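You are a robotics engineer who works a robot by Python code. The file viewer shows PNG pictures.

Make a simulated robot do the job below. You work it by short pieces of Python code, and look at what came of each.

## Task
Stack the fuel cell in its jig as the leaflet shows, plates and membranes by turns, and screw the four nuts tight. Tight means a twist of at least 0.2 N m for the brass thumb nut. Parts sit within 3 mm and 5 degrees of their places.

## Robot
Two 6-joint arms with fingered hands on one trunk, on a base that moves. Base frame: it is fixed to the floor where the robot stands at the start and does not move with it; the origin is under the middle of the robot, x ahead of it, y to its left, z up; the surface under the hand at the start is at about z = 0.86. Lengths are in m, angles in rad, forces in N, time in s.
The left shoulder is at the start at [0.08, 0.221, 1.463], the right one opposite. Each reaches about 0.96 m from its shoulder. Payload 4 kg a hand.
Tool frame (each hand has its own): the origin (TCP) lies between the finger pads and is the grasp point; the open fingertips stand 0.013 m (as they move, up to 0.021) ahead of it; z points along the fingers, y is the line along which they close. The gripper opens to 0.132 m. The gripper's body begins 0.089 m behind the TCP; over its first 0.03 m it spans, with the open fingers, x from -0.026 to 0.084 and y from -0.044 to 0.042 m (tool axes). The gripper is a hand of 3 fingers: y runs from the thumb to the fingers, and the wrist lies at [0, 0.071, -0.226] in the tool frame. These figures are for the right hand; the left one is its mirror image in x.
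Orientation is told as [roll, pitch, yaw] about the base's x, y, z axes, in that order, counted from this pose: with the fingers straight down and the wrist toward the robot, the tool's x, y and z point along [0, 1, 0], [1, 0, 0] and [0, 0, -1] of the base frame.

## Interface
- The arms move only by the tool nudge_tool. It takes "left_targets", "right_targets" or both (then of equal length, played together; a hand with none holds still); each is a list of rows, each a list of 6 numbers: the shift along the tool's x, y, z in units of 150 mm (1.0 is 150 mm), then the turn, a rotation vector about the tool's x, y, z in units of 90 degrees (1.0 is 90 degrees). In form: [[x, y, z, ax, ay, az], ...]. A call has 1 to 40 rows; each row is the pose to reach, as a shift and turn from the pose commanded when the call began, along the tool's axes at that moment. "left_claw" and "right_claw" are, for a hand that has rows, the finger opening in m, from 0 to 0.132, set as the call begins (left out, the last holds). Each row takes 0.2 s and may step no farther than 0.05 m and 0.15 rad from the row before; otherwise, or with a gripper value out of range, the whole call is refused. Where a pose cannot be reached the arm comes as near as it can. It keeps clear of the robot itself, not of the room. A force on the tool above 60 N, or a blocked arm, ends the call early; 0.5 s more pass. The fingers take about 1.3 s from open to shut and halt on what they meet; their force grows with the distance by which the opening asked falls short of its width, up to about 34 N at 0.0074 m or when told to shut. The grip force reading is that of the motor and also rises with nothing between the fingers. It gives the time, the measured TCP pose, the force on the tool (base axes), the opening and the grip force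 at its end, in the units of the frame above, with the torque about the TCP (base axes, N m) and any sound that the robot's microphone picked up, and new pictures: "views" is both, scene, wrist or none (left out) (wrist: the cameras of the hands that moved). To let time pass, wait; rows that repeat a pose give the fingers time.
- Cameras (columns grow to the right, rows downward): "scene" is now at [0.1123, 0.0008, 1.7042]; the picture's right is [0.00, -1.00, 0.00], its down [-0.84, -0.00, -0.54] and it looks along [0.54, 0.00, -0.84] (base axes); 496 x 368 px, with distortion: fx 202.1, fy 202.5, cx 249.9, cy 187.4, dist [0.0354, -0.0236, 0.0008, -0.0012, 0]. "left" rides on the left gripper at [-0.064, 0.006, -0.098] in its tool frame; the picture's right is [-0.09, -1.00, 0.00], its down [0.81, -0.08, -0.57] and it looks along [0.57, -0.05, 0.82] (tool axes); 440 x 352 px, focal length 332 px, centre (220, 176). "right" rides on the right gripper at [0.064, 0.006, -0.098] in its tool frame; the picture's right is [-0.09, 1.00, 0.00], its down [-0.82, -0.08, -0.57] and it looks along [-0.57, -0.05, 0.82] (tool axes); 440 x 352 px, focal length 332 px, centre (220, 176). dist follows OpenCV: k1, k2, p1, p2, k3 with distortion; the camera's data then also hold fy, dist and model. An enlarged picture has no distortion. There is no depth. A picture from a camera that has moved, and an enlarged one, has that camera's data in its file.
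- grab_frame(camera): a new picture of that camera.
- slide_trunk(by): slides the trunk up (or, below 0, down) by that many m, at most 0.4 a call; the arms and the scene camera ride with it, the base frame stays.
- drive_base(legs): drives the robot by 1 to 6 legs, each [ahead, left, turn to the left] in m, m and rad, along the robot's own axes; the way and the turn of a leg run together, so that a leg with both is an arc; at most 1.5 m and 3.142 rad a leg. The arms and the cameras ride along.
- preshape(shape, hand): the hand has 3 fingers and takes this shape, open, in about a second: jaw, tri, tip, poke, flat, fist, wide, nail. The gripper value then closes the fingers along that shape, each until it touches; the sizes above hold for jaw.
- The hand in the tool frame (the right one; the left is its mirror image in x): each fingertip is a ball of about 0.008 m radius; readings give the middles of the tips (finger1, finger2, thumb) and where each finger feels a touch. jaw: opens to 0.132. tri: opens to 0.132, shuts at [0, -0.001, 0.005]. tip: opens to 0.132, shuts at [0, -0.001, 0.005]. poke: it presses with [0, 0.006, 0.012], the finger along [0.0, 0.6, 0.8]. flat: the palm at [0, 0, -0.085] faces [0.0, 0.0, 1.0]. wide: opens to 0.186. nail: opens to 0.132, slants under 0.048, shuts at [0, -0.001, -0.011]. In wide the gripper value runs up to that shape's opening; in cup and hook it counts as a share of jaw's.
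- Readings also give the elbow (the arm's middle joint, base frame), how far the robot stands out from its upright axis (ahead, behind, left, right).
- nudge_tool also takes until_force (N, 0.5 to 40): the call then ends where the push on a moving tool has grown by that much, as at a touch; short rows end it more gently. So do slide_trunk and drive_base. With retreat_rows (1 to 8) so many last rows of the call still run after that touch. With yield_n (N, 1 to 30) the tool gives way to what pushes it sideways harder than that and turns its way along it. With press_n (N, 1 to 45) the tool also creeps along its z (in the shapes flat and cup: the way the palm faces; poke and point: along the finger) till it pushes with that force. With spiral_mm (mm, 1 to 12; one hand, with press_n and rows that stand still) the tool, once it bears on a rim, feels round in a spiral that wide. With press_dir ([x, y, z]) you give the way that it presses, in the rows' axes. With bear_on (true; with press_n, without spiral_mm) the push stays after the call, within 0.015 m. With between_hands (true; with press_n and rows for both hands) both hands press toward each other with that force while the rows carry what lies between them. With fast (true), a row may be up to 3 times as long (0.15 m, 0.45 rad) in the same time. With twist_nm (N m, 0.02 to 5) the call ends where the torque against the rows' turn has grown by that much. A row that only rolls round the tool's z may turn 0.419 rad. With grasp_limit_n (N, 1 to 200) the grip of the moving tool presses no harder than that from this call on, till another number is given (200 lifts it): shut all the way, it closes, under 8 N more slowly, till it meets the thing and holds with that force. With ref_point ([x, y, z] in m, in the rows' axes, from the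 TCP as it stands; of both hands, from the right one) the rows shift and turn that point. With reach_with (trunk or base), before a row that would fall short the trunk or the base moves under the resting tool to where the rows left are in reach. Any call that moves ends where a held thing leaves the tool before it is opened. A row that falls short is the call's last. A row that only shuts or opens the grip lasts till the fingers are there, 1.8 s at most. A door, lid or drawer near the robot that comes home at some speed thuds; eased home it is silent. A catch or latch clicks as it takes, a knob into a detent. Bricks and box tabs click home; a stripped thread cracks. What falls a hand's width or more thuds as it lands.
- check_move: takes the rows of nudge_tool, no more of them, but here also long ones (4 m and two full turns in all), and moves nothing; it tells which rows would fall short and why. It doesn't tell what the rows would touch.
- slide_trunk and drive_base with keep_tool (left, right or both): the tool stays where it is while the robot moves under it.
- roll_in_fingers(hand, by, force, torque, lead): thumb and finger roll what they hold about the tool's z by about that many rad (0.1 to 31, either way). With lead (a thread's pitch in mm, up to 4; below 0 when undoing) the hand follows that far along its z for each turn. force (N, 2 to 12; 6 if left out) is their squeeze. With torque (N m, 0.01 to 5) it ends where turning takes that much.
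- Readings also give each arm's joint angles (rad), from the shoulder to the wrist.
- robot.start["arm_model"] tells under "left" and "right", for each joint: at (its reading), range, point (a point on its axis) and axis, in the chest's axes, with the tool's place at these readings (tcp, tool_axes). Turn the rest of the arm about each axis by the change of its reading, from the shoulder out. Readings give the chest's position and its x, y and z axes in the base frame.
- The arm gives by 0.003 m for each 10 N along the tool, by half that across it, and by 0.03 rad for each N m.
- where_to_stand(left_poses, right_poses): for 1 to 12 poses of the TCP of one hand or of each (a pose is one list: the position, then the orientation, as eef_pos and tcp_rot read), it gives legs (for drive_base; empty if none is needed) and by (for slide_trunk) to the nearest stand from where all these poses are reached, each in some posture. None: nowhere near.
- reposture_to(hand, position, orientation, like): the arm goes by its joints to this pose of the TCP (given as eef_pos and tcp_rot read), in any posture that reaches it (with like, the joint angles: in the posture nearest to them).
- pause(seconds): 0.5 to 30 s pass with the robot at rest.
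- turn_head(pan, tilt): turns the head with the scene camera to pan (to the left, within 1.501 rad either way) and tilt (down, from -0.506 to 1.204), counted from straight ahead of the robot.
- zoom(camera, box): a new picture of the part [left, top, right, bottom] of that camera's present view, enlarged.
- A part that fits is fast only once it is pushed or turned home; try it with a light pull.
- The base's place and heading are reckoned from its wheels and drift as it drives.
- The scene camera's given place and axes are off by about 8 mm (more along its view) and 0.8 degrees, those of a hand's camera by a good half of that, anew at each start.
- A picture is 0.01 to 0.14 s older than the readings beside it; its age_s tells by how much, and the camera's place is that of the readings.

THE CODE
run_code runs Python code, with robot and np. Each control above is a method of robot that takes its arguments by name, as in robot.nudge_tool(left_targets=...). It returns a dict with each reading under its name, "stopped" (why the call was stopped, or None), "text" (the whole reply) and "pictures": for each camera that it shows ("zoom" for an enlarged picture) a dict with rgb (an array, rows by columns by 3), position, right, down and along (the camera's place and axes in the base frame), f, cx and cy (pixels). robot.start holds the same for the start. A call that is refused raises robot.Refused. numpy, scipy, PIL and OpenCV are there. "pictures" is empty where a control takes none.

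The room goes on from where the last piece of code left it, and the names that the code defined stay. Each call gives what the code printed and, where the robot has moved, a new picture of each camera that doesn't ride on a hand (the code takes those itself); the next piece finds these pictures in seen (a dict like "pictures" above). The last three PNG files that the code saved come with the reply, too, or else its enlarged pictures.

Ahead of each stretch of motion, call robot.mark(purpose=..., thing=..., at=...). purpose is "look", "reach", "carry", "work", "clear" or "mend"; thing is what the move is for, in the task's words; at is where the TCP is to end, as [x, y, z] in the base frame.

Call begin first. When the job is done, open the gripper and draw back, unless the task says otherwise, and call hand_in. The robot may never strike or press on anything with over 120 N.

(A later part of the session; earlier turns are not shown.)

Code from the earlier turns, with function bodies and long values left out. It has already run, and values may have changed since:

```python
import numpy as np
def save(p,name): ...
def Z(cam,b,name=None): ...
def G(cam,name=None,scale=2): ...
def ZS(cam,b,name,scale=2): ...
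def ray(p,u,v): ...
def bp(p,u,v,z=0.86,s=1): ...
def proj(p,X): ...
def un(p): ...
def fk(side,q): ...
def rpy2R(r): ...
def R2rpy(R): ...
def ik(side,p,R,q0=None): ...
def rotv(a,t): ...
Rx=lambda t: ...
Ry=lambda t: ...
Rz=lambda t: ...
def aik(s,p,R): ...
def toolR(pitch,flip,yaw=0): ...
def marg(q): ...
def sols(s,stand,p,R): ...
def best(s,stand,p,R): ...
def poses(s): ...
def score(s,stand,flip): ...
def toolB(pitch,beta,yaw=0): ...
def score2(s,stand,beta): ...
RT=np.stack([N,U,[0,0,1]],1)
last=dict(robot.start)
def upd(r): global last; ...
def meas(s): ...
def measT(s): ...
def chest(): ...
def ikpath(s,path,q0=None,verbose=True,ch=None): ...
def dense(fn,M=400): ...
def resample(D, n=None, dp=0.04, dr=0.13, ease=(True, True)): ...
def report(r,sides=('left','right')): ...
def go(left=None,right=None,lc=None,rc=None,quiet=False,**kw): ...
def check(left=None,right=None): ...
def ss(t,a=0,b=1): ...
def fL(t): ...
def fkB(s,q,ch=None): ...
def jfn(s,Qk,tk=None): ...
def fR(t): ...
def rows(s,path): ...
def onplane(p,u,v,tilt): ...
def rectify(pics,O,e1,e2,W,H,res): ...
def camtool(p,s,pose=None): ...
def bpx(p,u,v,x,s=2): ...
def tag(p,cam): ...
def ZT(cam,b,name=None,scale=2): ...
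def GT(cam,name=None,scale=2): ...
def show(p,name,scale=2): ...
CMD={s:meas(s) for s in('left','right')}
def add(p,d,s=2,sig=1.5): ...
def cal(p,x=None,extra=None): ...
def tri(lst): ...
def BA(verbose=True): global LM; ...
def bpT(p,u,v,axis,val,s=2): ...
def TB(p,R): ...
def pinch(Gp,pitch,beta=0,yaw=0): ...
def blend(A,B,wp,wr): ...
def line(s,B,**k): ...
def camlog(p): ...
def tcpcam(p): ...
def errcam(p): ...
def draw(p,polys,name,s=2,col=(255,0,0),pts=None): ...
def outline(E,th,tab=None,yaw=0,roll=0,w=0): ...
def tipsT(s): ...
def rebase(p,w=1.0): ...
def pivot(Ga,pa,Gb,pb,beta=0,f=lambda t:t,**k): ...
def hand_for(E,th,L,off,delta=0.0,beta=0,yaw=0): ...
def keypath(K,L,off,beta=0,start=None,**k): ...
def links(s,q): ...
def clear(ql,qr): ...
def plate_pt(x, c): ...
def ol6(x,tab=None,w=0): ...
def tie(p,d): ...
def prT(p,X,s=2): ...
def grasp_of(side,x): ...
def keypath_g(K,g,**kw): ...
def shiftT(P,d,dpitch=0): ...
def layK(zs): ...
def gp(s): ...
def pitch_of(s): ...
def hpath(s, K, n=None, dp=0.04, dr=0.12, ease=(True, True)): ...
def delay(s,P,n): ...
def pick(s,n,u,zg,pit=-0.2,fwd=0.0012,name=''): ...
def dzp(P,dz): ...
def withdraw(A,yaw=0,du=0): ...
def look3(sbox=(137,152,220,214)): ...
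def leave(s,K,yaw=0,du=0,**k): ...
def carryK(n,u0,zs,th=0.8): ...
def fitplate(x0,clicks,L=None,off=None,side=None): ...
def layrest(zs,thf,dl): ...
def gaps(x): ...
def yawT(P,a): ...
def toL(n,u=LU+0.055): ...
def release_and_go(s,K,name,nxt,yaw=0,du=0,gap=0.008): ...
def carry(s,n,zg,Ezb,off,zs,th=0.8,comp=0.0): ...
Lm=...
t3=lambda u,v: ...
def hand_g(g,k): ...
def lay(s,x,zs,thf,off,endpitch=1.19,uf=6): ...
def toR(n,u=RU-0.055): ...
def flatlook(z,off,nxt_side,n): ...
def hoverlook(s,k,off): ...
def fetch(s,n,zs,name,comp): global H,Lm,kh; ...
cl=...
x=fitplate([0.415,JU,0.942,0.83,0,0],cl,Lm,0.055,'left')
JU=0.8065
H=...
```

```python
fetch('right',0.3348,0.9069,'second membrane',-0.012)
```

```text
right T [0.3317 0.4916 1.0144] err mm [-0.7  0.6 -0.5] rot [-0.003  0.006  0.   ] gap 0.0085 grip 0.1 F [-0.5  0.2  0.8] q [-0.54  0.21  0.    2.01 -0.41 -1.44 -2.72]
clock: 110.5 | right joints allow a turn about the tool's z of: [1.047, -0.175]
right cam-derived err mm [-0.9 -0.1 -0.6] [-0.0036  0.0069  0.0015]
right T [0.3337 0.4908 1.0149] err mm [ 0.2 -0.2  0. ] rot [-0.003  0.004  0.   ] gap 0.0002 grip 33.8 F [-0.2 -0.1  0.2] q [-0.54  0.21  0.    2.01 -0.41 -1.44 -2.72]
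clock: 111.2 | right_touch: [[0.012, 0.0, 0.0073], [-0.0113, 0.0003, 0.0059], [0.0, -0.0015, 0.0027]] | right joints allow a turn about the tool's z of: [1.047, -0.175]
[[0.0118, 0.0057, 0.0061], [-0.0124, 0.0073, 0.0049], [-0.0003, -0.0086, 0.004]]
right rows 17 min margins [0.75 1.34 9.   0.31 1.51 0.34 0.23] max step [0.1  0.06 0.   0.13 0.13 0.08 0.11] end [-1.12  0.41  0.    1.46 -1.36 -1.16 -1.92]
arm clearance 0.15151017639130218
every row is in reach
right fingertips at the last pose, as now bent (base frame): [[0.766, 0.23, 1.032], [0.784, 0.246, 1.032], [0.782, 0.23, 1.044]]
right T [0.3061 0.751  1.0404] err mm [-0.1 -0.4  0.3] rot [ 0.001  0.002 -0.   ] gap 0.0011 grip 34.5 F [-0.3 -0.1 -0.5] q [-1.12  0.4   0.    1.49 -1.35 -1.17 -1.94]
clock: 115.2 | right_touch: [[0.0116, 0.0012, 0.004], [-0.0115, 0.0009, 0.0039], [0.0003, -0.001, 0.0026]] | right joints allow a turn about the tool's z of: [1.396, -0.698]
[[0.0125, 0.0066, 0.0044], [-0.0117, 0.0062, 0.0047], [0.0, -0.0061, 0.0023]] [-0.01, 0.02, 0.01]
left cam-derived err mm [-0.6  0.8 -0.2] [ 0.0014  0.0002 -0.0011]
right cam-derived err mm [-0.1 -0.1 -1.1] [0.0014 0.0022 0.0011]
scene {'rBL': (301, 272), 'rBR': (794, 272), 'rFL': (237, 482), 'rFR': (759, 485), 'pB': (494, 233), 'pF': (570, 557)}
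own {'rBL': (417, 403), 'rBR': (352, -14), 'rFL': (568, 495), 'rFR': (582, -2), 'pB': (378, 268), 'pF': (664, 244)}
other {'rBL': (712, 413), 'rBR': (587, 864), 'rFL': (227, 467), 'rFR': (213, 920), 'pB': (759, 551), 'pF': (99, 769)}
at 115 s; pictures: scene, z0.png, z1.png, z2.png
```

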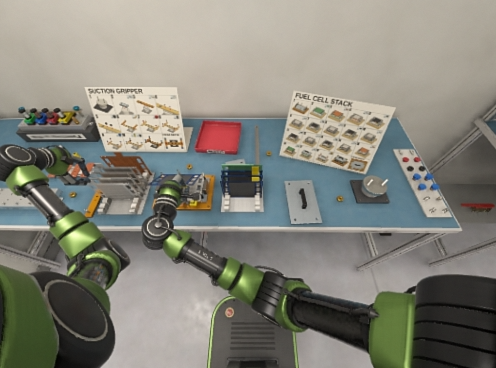

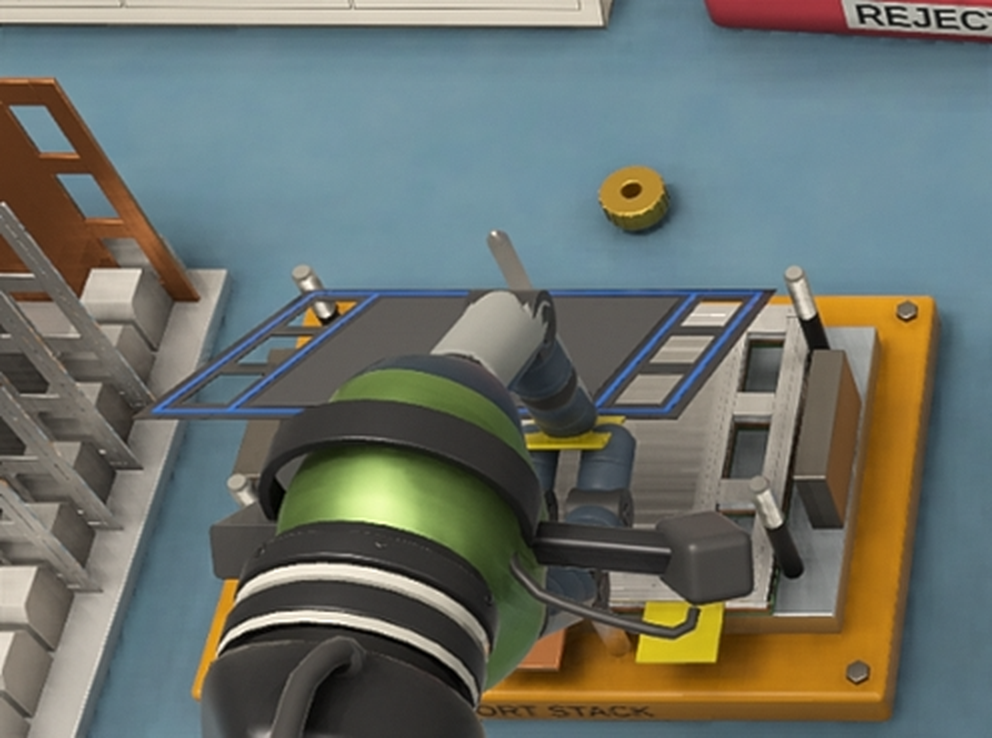

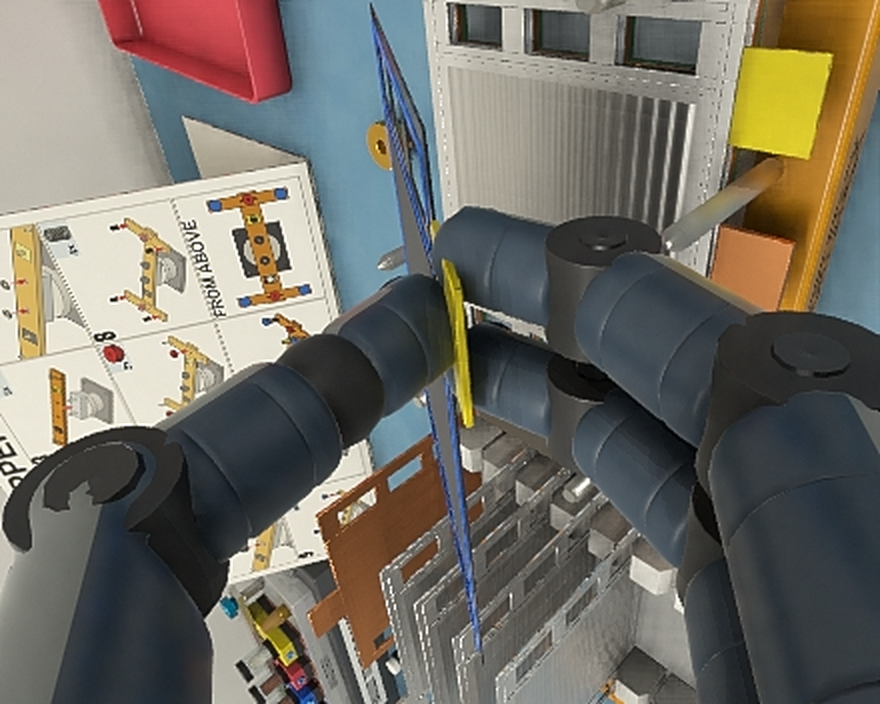

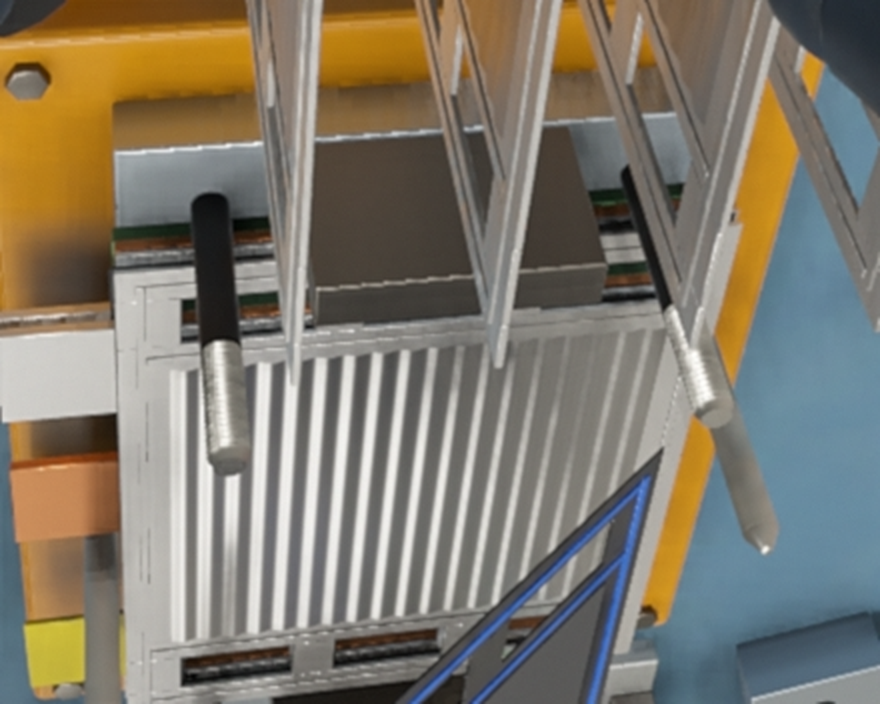

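```python
tie(H['s'],dict(rBR=(794,273),rFR=(758,484),rBL=(301,272),pB=(494,233),rFL=(237,482)))
tie(H['o'],dict(rBL=(714,415),rFL=(229,466),pB=(766,551)))
tie(H['r'],dict(pB=(378,266),pF=(668,246)))
cl=[(H['s'],(0,-.085,0),(777,290)),(H['s'],(0,.085,0),(302,289)),(H['s'],(0,-.085,.13),(680,418)),(H['s'],(0,.085,.13),(135,418)),(H['s'],(0,-.069,.154),(605,446)),(H['r'],(0,-.085,0),(372,4)),(H['r'],(0,.085,.13),(481,662)),(H['r'],(0,-.041,.154),(470,427)),(H['o'],(0,.085,0),(663,448))]
x=fitplate([0.425,JU,0.955,0.95,0,0],cl,Lm,-0.055,'right')
draw(H['s'],[ol6(x,-0.055)],'z0.png');draw(H['o'],[ol6(x,-0.055)],'z1.png')
```

```text
scene landmark offsets [[-0.2, 0.5], [-0.6, -0.6], [0.1, 0.4], [-0.4, 0.4], [-0.3, 0.4]]
left landmark offsets [[2.1, 1.7], [1.6, -0.8], [6.5, 0.0]]
right landmark offsets [[0.1, -2.0], [3.8, 2.3]]
fit E [0.4241 0.806  0.9547] th,yaw,roll [ 0.9461  0.0023 -0.001 ] res [ 0.   0.9  4.1  0.7 -0.6  0.9 -2.4 -0.6 -0.3  1.1 -1.1  0.1  2.6  8.7 -1.7 -4.5  0.7 -0.2]
 side offsets mm: rear edge -0.5, front edge -0.7
 grip [-0.     -0.0543  0.1411] rel rot (plate axes) [ 0.011  0.146 -0.003]
at 115 s; pictures: z0.png, z1.png
```

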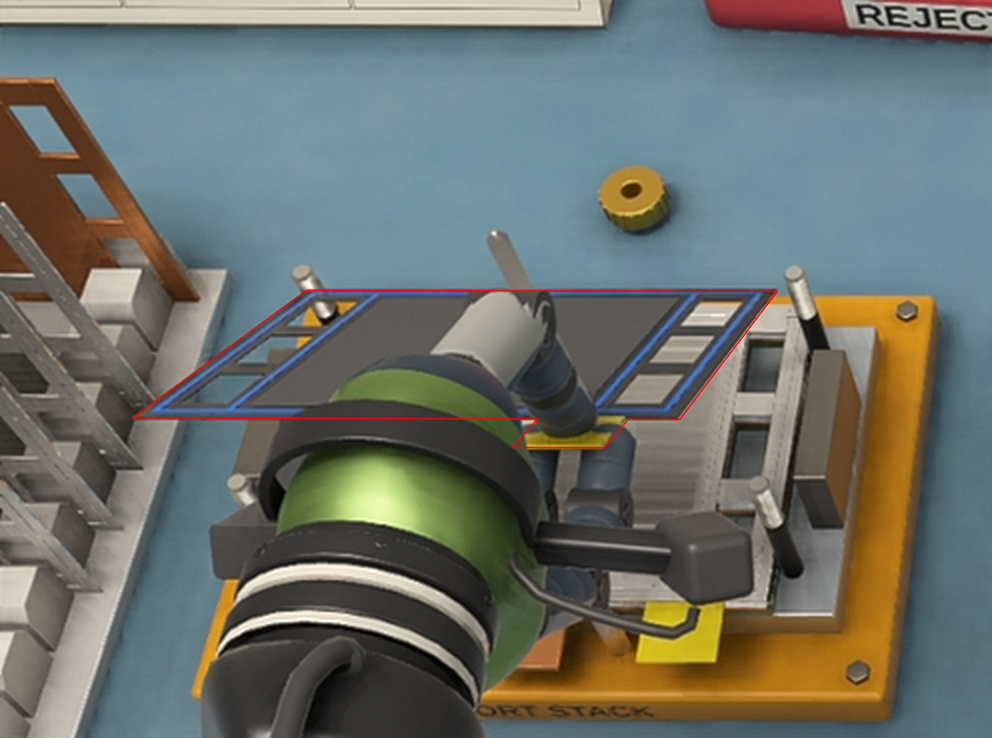

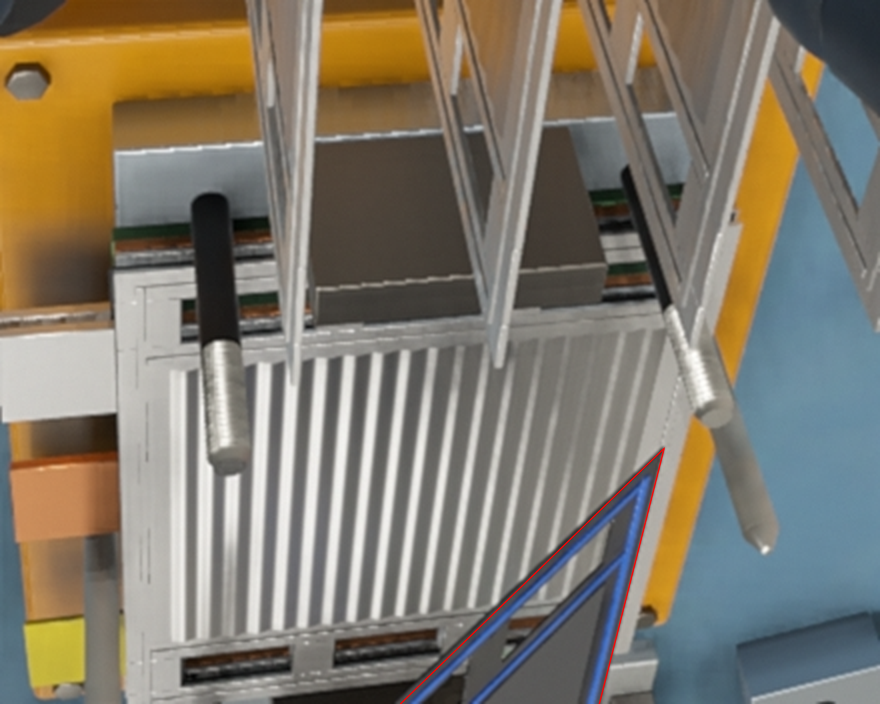

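```python
def lay(s,x,zs,thf,off,endpitch=1.19,uf=6):
    rebase(H[s[0]],1.0);g=grasp_of(s,x)
    rel=-pitch_of(s)-x[3]
    dl=thf+rel-endpitch
    th0=x[3];e0=min(max(x[0]+0.002,0.414),0.424);t3_=min(th0+0.12,max(th0+0.02,1.0));tm=max(1.06,t3_+0.03)
    Ka=[[*x[:4],0,x[4],x[5]],[e0,JU,max(zs+0.014,x[2]-0.02),th0+0.08*(t3_-th0),0],[0.438,JU,zs+0.005,th0+0.35*(t3_-th0),0],[0.451,JU,zs+0.0005,t3_,0.0],[0.4517,JU,zs,tm,max(0,dl*(tm-t3_)/(thf-t3_))]]
    Kb=[Ka[-1],[0.4529,JU,zs,thf,dl]]
    Pa=keypath_g(Ka,g,dp=0.014,dr=0.05);Pb=keypath_g(Kb,g,dp=0.012,dr=0.05)
    ikpath(s,Pa+Pb);r=check(**{s:Pa+Pb})
    if 'short' in r['text']: return H
    r=go(**{s:Pa},quiet=True)
    if r['stopped']: return H
    p=GT(s);camlog(p);errcam(p);rebase(p,1.0)
    Pb=keypath_g(Kb,g,dp=0.012,dr=0.05)
    r=go(**{s:Pb},until_force=uf)
    print(last[s+'_fingertips'],last[s+'_moment'])
    H2=look3((132,158,215,220))
    ol=[outline([0.4527,JU,zs],thf,off,w=0.0008)]
    draw(H2['s'],ol,'z0.png');draw(H2[s[0]],ol,'z1.png')
    return H2
H=lay('right',x,0.9069,1.40,-0.055)
```

```text
right rows 16 min margins [0.72 1.54 9.   0.78 0.84 0.72 1.09] max step [0.01 0.02 0.   0.08 0.07 0.04 0.08] end [-1.15  0.45  0.    0.82 -2.02 -1.29 -1.12]
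every row is in reach
right fingertips at the last pose, as now bent (base frame): [[0.771, 0.225, 0.925], [0.789, 0.241, 0.925], [0.782, 0.231, 0.937]]
right cam-derived err mm [0.7 0.2 1.1] [-0.0009 -0.0061 -0.0011]
right T [0.3086 0.7528 0.9309] err mm [-1.3  0.7 -0.1] rot [-0.001  0.    -0.002] gap 0.001 grip 33.9 F [-0.4  0.   0.2] q [-1.16  0.44  0.    0.84 -2.01 -1.3  -1.14]
clock: 120.0 | right_touch: [[0.0118, 0.0008, 0.0028], [-0.0113, 0.0013, 0.003], [0.0004, -0.0014, 0.0031]] | right joints allow a turn about the tool's z of: [4.712, -1.222]
[[0.0125, 0.0066, 0.0044], [-0.0117, 0.0062, 0.0047], [0.0, -0.0061, 0.0023]] [0.02, 0.0, 0.05]
left cam-derived err mm [-0.6  0.7 -0.1] [ 0.0016  0.0003 -0.0011]
right cam-derived err mm [-0.3  0.3  0.8] [-0.0025  0.0012 -0.0038]
at 120 s; pictures: scene, z0.png, z1.png
```

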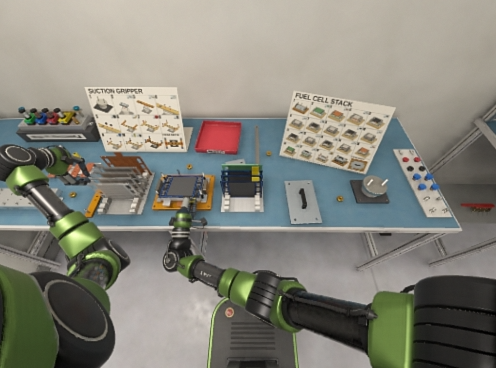

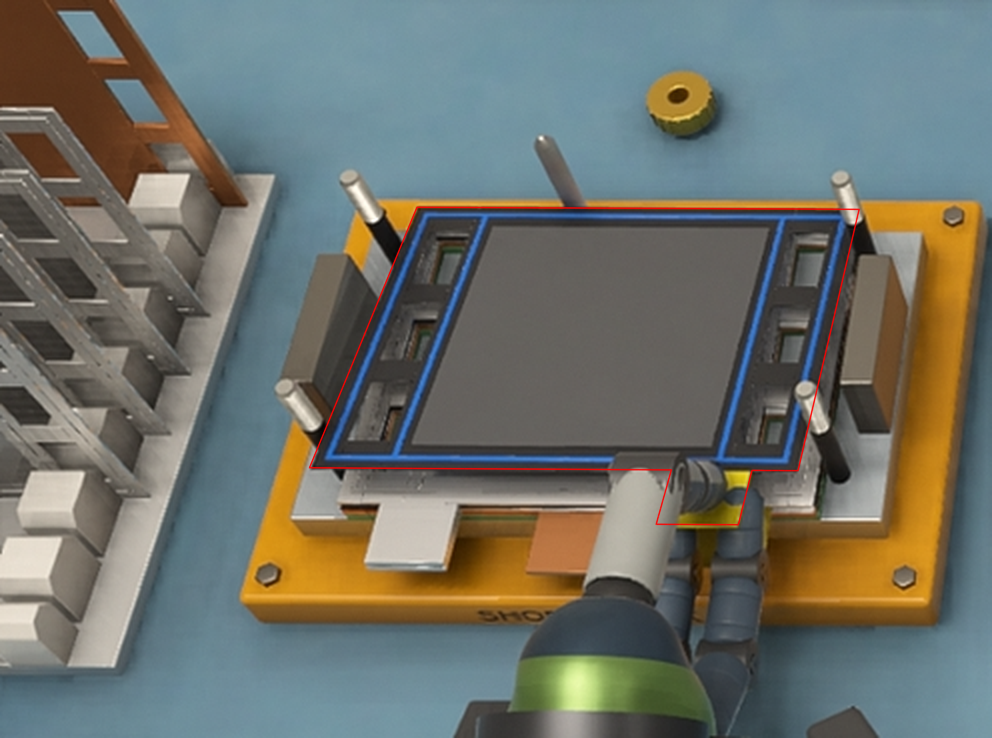

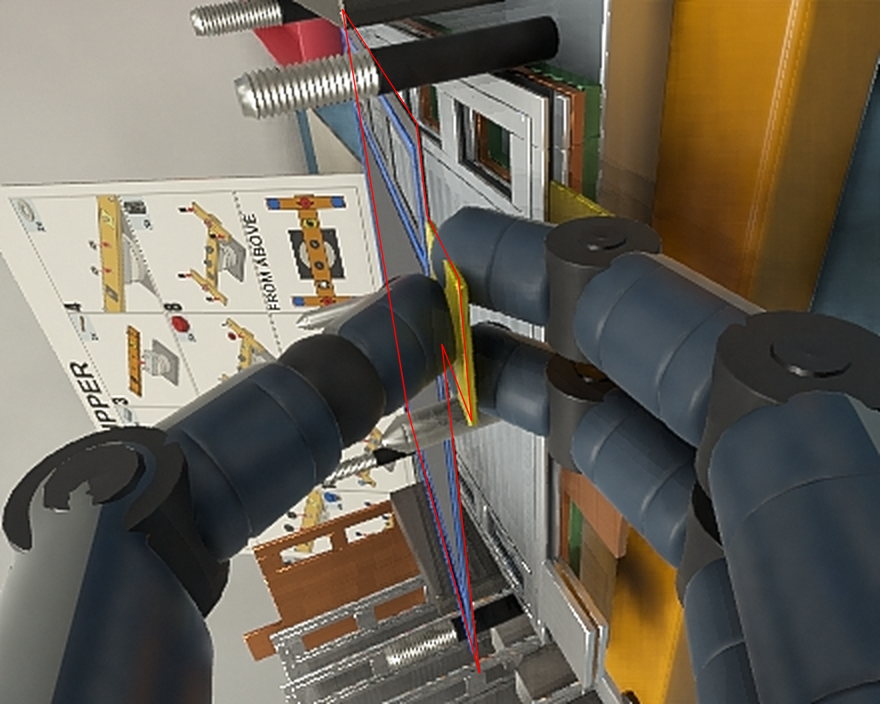

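```python
if release_and_go('right',toR(0.3630),'second membrane','third membrane'):
    H=flatlook(0.9076,-0.055,'left',0.3477)
```

```text
right rows 17 min margins [0.66 1.2  9.   0.47 0.84 0.54 0.24] max step [0.11 0.1  0.   0.23 0.19 0.08 0.21] end [-0.5   0.31  0.    1.95 -0.38 -1.46 -2.76]
every row is in reach
right fingertips at the last pose, as now bent (base frame): [[0.595, 0.027, 1.038], [0.613, 0.042, 1.038], [0.611, 0.026, 1.042]]
right T [0.3087 0.7529 0.9306] err mm [-1.2  0.9 -0.4] rot [-0.002  0.    -0.001] gap 0.0076 grip 0.0 F [-0.1 -0.1 -0.1] q [-1.16  0.44  0.    0.84 -2.01 -1.3  -1.15]
clock: 121.4 | left_mean force: [-0.06, -0.15, 0.03] | right_mean force: [-0.32, -0.08, -0.02] | right joints allow a turn about the tool's z of: [4.712, -1.222]
right T [0.3594 0.4902 1.0429] err mm [-1.1 -0.8 -0.5] rot [ 0.002  0.003 -0.004] gap 0.0073 grip 0.1 F [ 0.6  0.3 -0.7] q [-0.5   0.3   0.    1.98 -0.38 -1.48 -2.76]
clock: 125.4 | right joints allow a turn about the tool's z of: [1.047, -0.175]
left cam-derived err mm [-0.7  0.8 -0.2] [ 0.0014  0.0002 -0.0011]
right cam-derived err mm [-1.3 -0.9 -1.5] [ 0.0004  0.004  -0.0056]
at 125 s; pictures: scene, z0.png, z1.png, z2.png
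```

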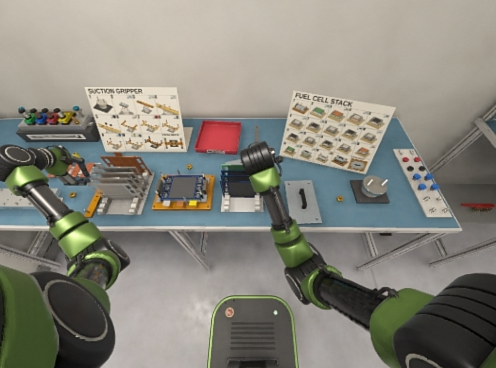

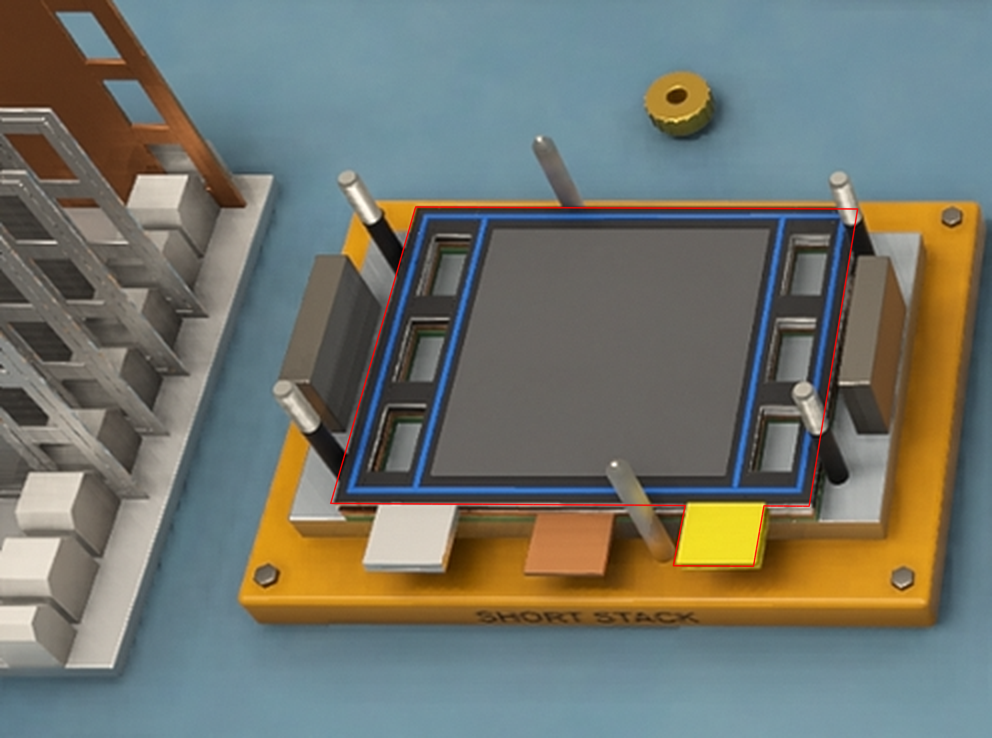

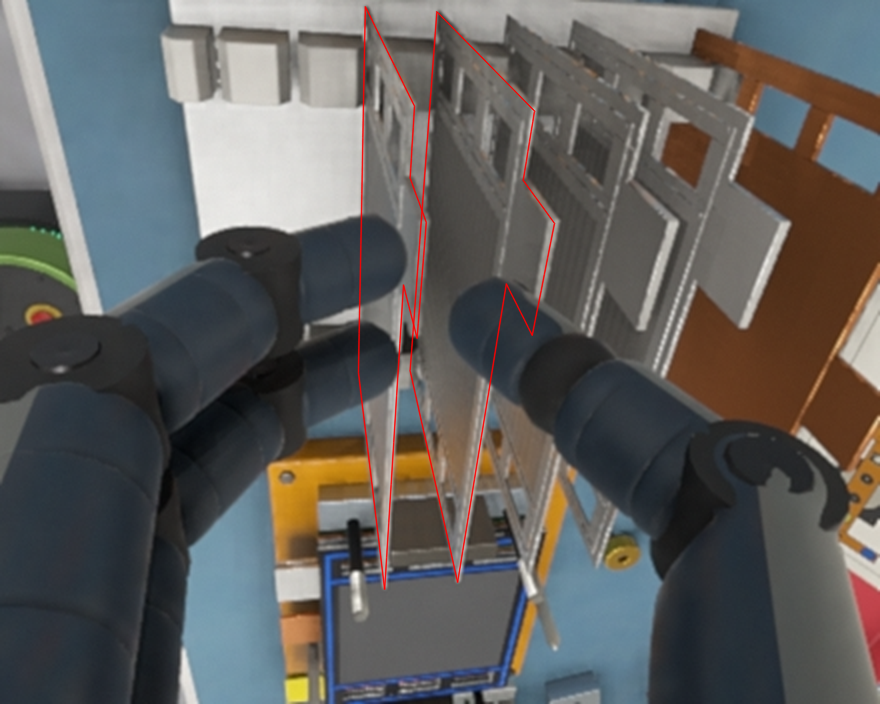

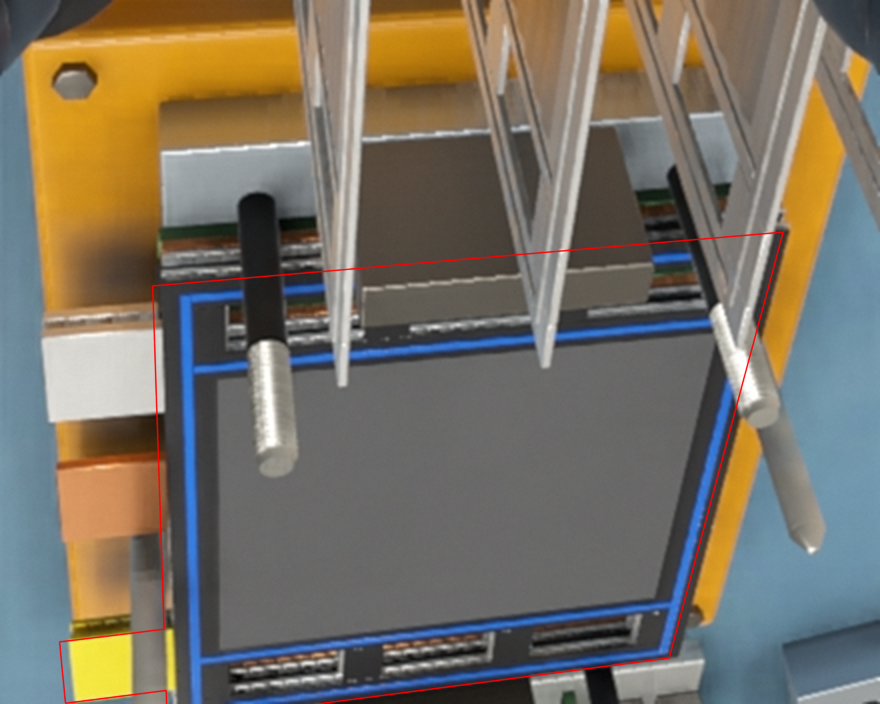

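```python
fetch('left',0.3476,0.9085,'third steel plate',0.055)
```

```text
left T [0.3443 1.122  1.0134] err mm [-0.8  0.5 -0.5] rot [ 0.001  0.002 -0.001] gap 0.0096 grip 0.0 F [-0.5  0.4  0.4] q [ 0.83  0.53  0.    1.52  0.61 -1.41  2.41]
clock: 126.9 | left joints allow a turn about the tool's z of: [1.047, -0.524]
left cam-derived err mm [0.2 0.8 0.2] [-0.0005  0.0014 -0.0019]
left T [0.3464 1.1218 1.0133] err mm [ 0.   0.3 -0.6] rot [ 0.     0.004 -0.003] gap 0.0 grip 29.3 F [-0.7 -0.4  0.6] q [ 0.82  0.53  0.    1.52  0.61 -1.41  2.41]
clock: 127.7 | left_touch: [[-0.0118, -0.0002, 0.0054], [0.0121, -0.0001, 0.0069], [0.0, -0.0036, 0.0032]] | left joints allow a turn about the tool's z of: [1.047, -0.524]
[[-0.0125, 0.0074, 0.0051], [0.0114, 0.0064, 0.0063], [0.0003, -0.0105, 0.0041]]
left rows 17 min margins [0.94 0.92 9.   0.25 1.89 0.42 0.46] max step [0.09 0.11 0.   0.12 0.09 0.12 0.08] end [ 0.58 -0.23  0.    2.25  0.97 -0.8   2.34]
arm clearance 0.38353247851507594
every row is in reach
left fingertips at the last pose, as now bent (base frame): [[0.871, 0.314, 1.032], [0.852, 0.298, 1.032], [0.868, 0.298, 1.045]]
left T [0.3064 0.8614 1.041 ] err mm [ 0.2 -0.4  0.9] rot [-0.002  0.002 -0.   ] gap 0.0021 grip 34.5 F [ 0.1  0.7 -1.5] q [ 0.59 -0.24  0.    2.26  0.96 -0.8   2.35]
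clock: 131.6 | left_touch: [[-0.0103, 0.0012, 0.0037], [0.0117, 0.0011, 0.0041], [0.0007, -0.0019, 0.002]] | left joints allow a turn about the tool's z of: [1.745, -0.349]
[[-0.0117, 0.0059, 0.0045], [0.0123, 0.007, 0.0046], [-0.0005, -0.0069, 0.002]] [0.06, -0.03, 0.0]
left cam-derived err mm [ 1.3 -1.9 -0.6] [-0.0008  0.0033  0.0032]
right cam-derived err mm [-0.7 -1.1 -1.2] [ 0.0004  0.0024 -0.0057]
scene {'rBL': (392, 273), 'rBR': (885, 273), 'rFL': (329, 482), 'rFR': (849, 485), 'pB': (586, 233), 'pF': (661, 558)}
own {'rBL': (518, -19), 'rBR': (461, 388), 'rFL': (293, 3), 'rFR': (313, 480), 'pB': (516, 145), 'pF': (236, 383)}
other {'rBL': (286, 881), 'rBR': (167, 440), 'rFL': (671, 935), 'rFR': (677, 486), 'pB': (154, 703), 'pF': (807, 648)}
at 132 s; pictures: scene, z0.png, z1.png, z2.png
```

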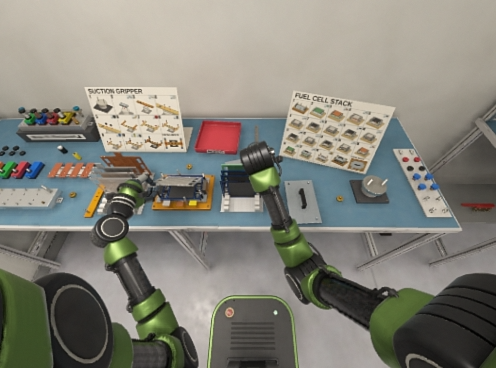

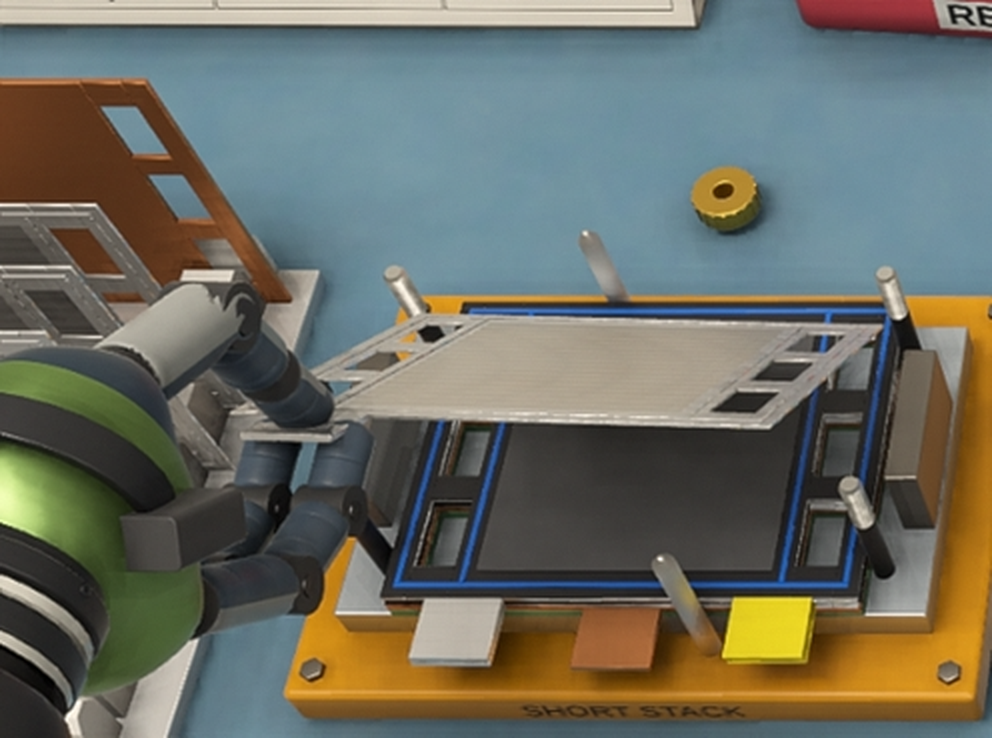

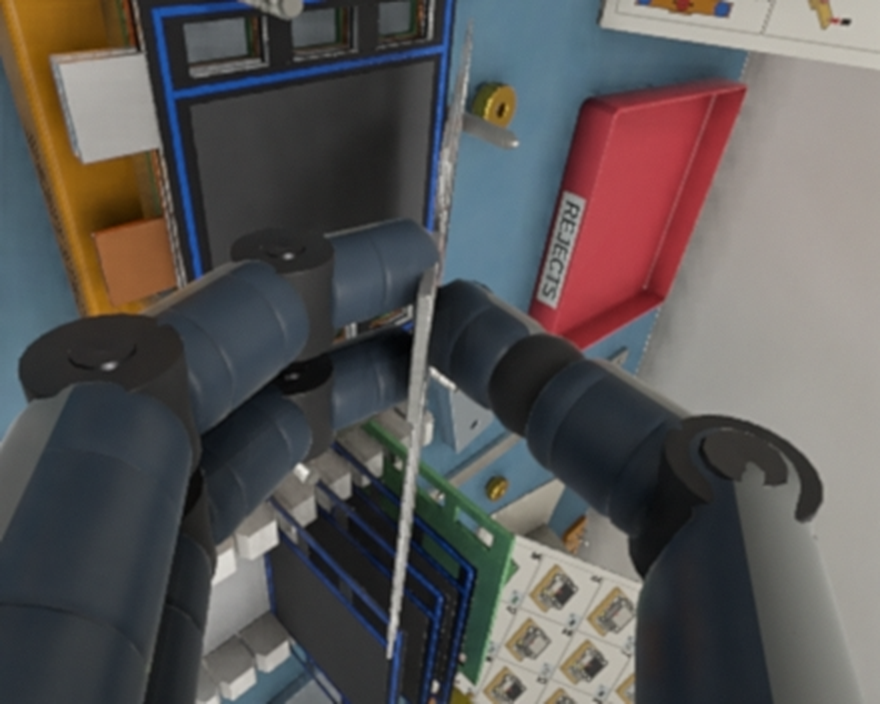

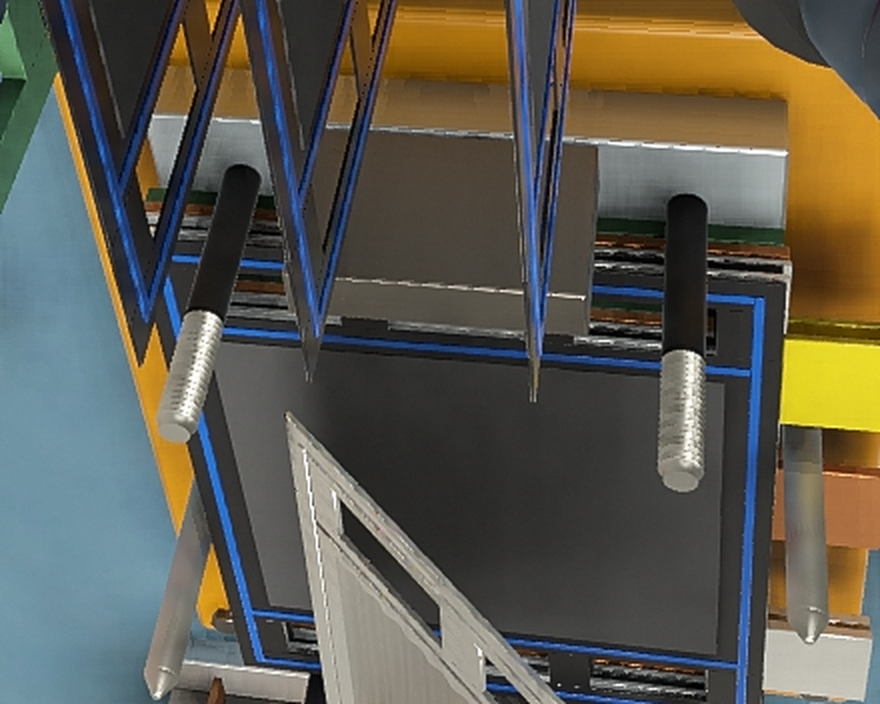

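```python
tie(H['s'],dict(rBR=(886,274),rFR=(850,485),rBL=(393,273),pB=(587,235),pF=(662,559)))
tie(H['o'],dict(rBR=(175,433),rFR=(680,480),pB=(158,697),pF=(809,641)))
tie(H['l'],dict(rFL=(290,3),pB=(516,142)))
cl=[(H['s'],(0,-.085,0),(884,326)),(H['s'],(0,.085,0),(422,313)),(H['s'],(0,-.085,.13),(771,429)),(H['s'],(0,.085,.13),(228,412)),(H['s'],(0,.041,.154),(331,438)),(H['s'],(0,.069,.154),(242,436)),(H['l'],(0,.085,0),(472,18)),(H['l'],(0,-.085,.13),(388,657)),(H['o'],(0,-.085,0),(287,412))]
x=fitplate([0.415,JU,0.942,0.83,0,0],cl,Lm,0.055,'left')
draw(H['s'],[ol6(x,0.055)],'z0.png');draw(H['o'],[ol6(x,0.055)],'z1.png')
```

```text
scene landmark offsets [[1.0, 1.1], [0.8, 0.1], [0.7, 0.5], [1.4, 1.6], [1.2, 1.4]]
right landmark offsets [[7.6, -6.8], [2.9, -5.9], [4.3, -6.1], [2.2, -6.7]]
left landmark offsets [[-3.2, -0.4], [0.4, -2.6]]
fit E [0.4168 0.7999 0.9472] th,yaw,roll [ 0.8665 -0.0403 -0.0098] res [ 1.4  1.9 -0.4  0.3 -0.6  0.8  2.9 -0.2  0.5  0.5 -1.5 -0.6  0.  -1.3  0.3  0.7 -1.   0.3]
 side offsets mm: rear edge -6.6, front edge -1.7
 grip [-0.0017  0.0563  0.1421] rel rot (plate axes) [-0.019  0.066  0.022]
at 132 s; pictures: z0.png, z1.png
```

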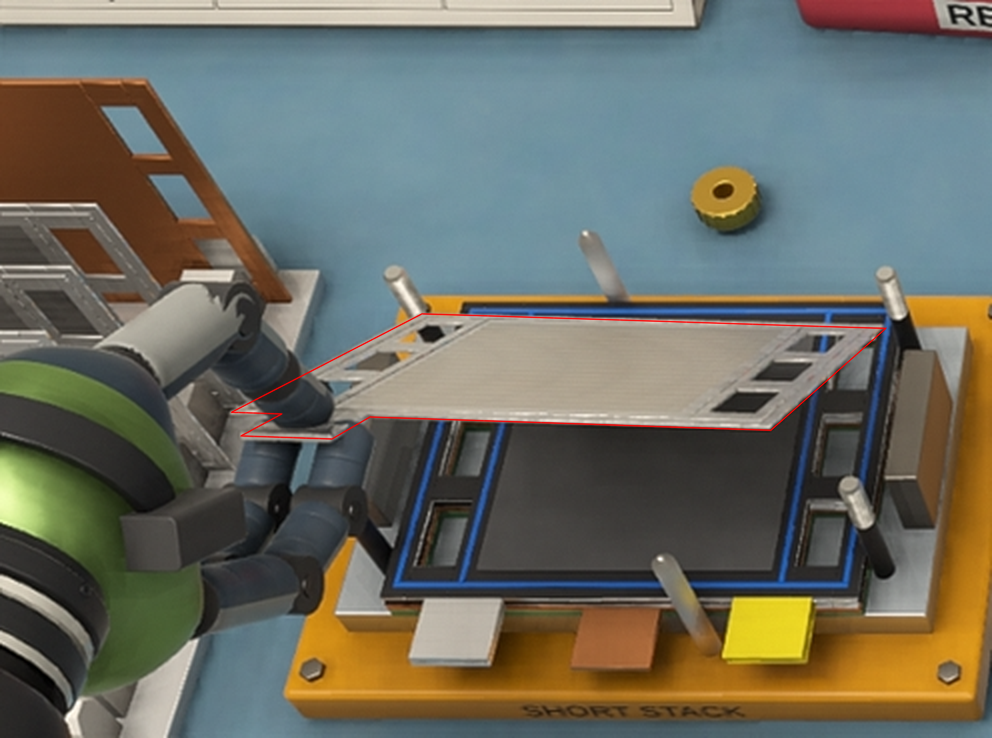

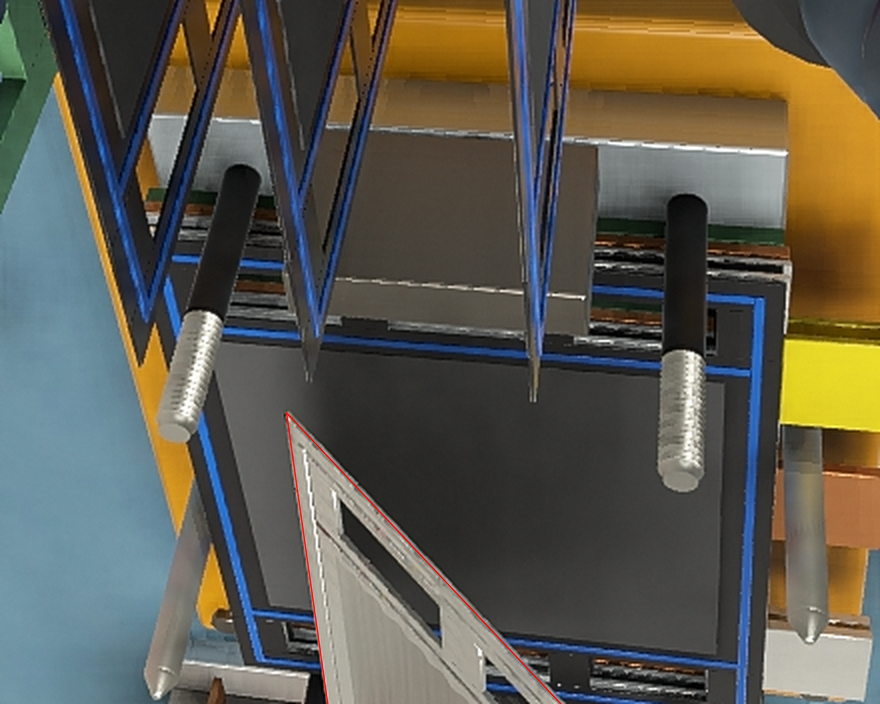

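```python
H=lay('left',x,0.9085,1.40,0.055)
```

```text
left rows 15 min margins [1.27 0.83 9.   0.33 0.61 1.24 0.67] max step [0.01 0.02 0.   0.06 0.16 0.05 0.16] end [ 0.6  -0.32  0.    1.73  2.25 -0.77  0.98]
every row is in reach
left fingertips at the last pose, as now bent (base frame): [[0.875, 0.311, 0.926], [0.856, 0.296, 0.927], [0.867, 0.301, 0.939]]
left cam-derived err mm [-1.4  2.6  0.6] [ 0.0018 -0.0025 -0.0019]
left T [0.3102 0.8603 0.9339] err mm [ 0.5 -0.8  1.6] rot [-0.007  0.004  0.001] gap 0.0029 grip 34.0 F [-2.5  2.4  0.6] q [ 0.61 -0.32  0.    1.75  2.23 -0.76  1.  ]
clock: 136.2 | left_touch: [[-0.0116, 0.0017, 0.0025], [0.0111, 0.001, 0.0027], [0.0006, -0.0007, 0.0034]] | left joints allow a turn about the tool's z of: [5.061, -0.524]
[[-0.0119, 0.0066, 0.0037], [0.0119, 0.0051, 0.0035], [-0.0005, -0.0069, 0.002]] [-0.04, -0.07, 0.05]
left cam-derived err mm [ 0.7 -0.2  1.4] [-0.0073  0.0026 -0.0002]
right cam-derived err mm [-1.1 -1.  -0.9] [ 0.0005  0.002  -0.0056]
at 136 s; pictures: scene, z0.png, z1.png
```

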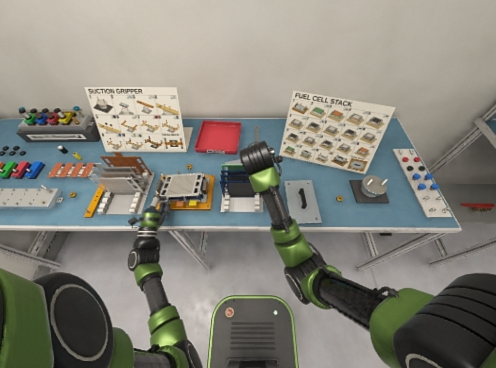

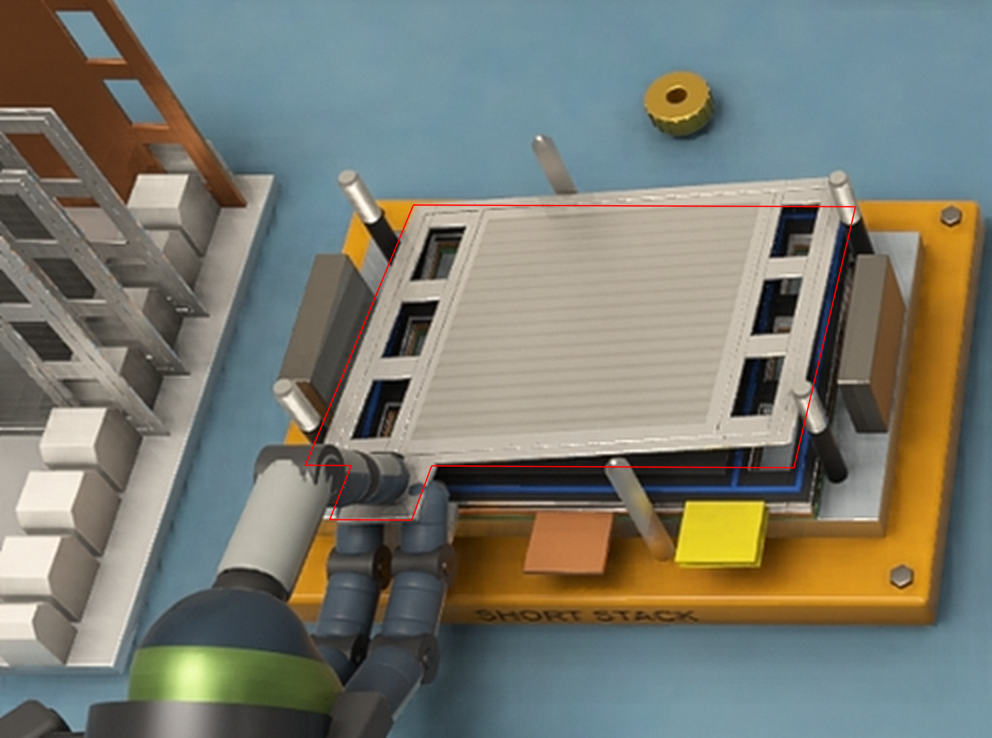

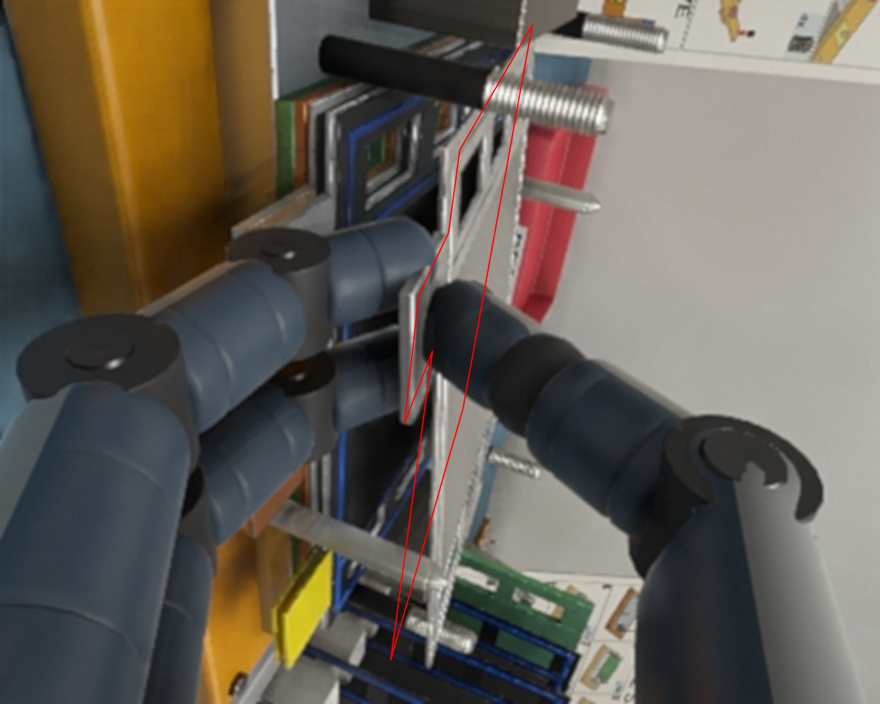

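```python
robot.mark(purpose='mend',thing='third steel plate',at=list(CMD['left'][0]))
A=CMD['left'];B=shiftT(A,[-0.001,0.002,0])
r=go(left=[B,B,B]);print(last['left_fingertips'],last['left_moment'],RT.T@np.array(r.get('left_mean force')))
H=look3((132,158,215,220))
ol=[outline([0.4527,JU,0.9085],1.40,0.055,w=0.001)]
draw(H['s'],ol,'z0.png');draw(H['l'],ol,'z1.png')
```

```text
left T [0.3094 0.8617 0.935 ] err mm [ 0.7 -1.3  2.7] rot [-0.005  0.006 -0.003] gap 0.0026 grip 34.6 F [-0.3  0.1 -0.6] q [ 0.62 -0.32  0.    1.75  2.22 -0.77  1.01]
clock: 137.2 | left_mean force: [0.45, 0.52, -0.32] | left_touch: [[-0.012, 0.0009, 0.0028], [0.0118, 0.0006, 0.0026], [0.0001, -0.0013, 0.0032]] | right_mean force: [-0.32, -0.17, 0.25] | left joints allow a turn about the tool's z of: [5.061, -0.524]
[[-0.0126, 0.0062, 0.0037], [0.0121, 0.0058, 0.0034], [-0.0005, -0.0069, 0.002]] [0.01, -0.03, -0.02] [-0.1198  0.6772 -0.32  ]
left cam-derived err mm [ 1.4 -1.2  0.9] [-0.0053  0.0062 -0.0025]
right cam-derived err mm [-1.  -1.3 -1.1] [ 0.0007  0.0022 -0.0056]
at 137 s; pictures: scene, z0.png, z1.png
```

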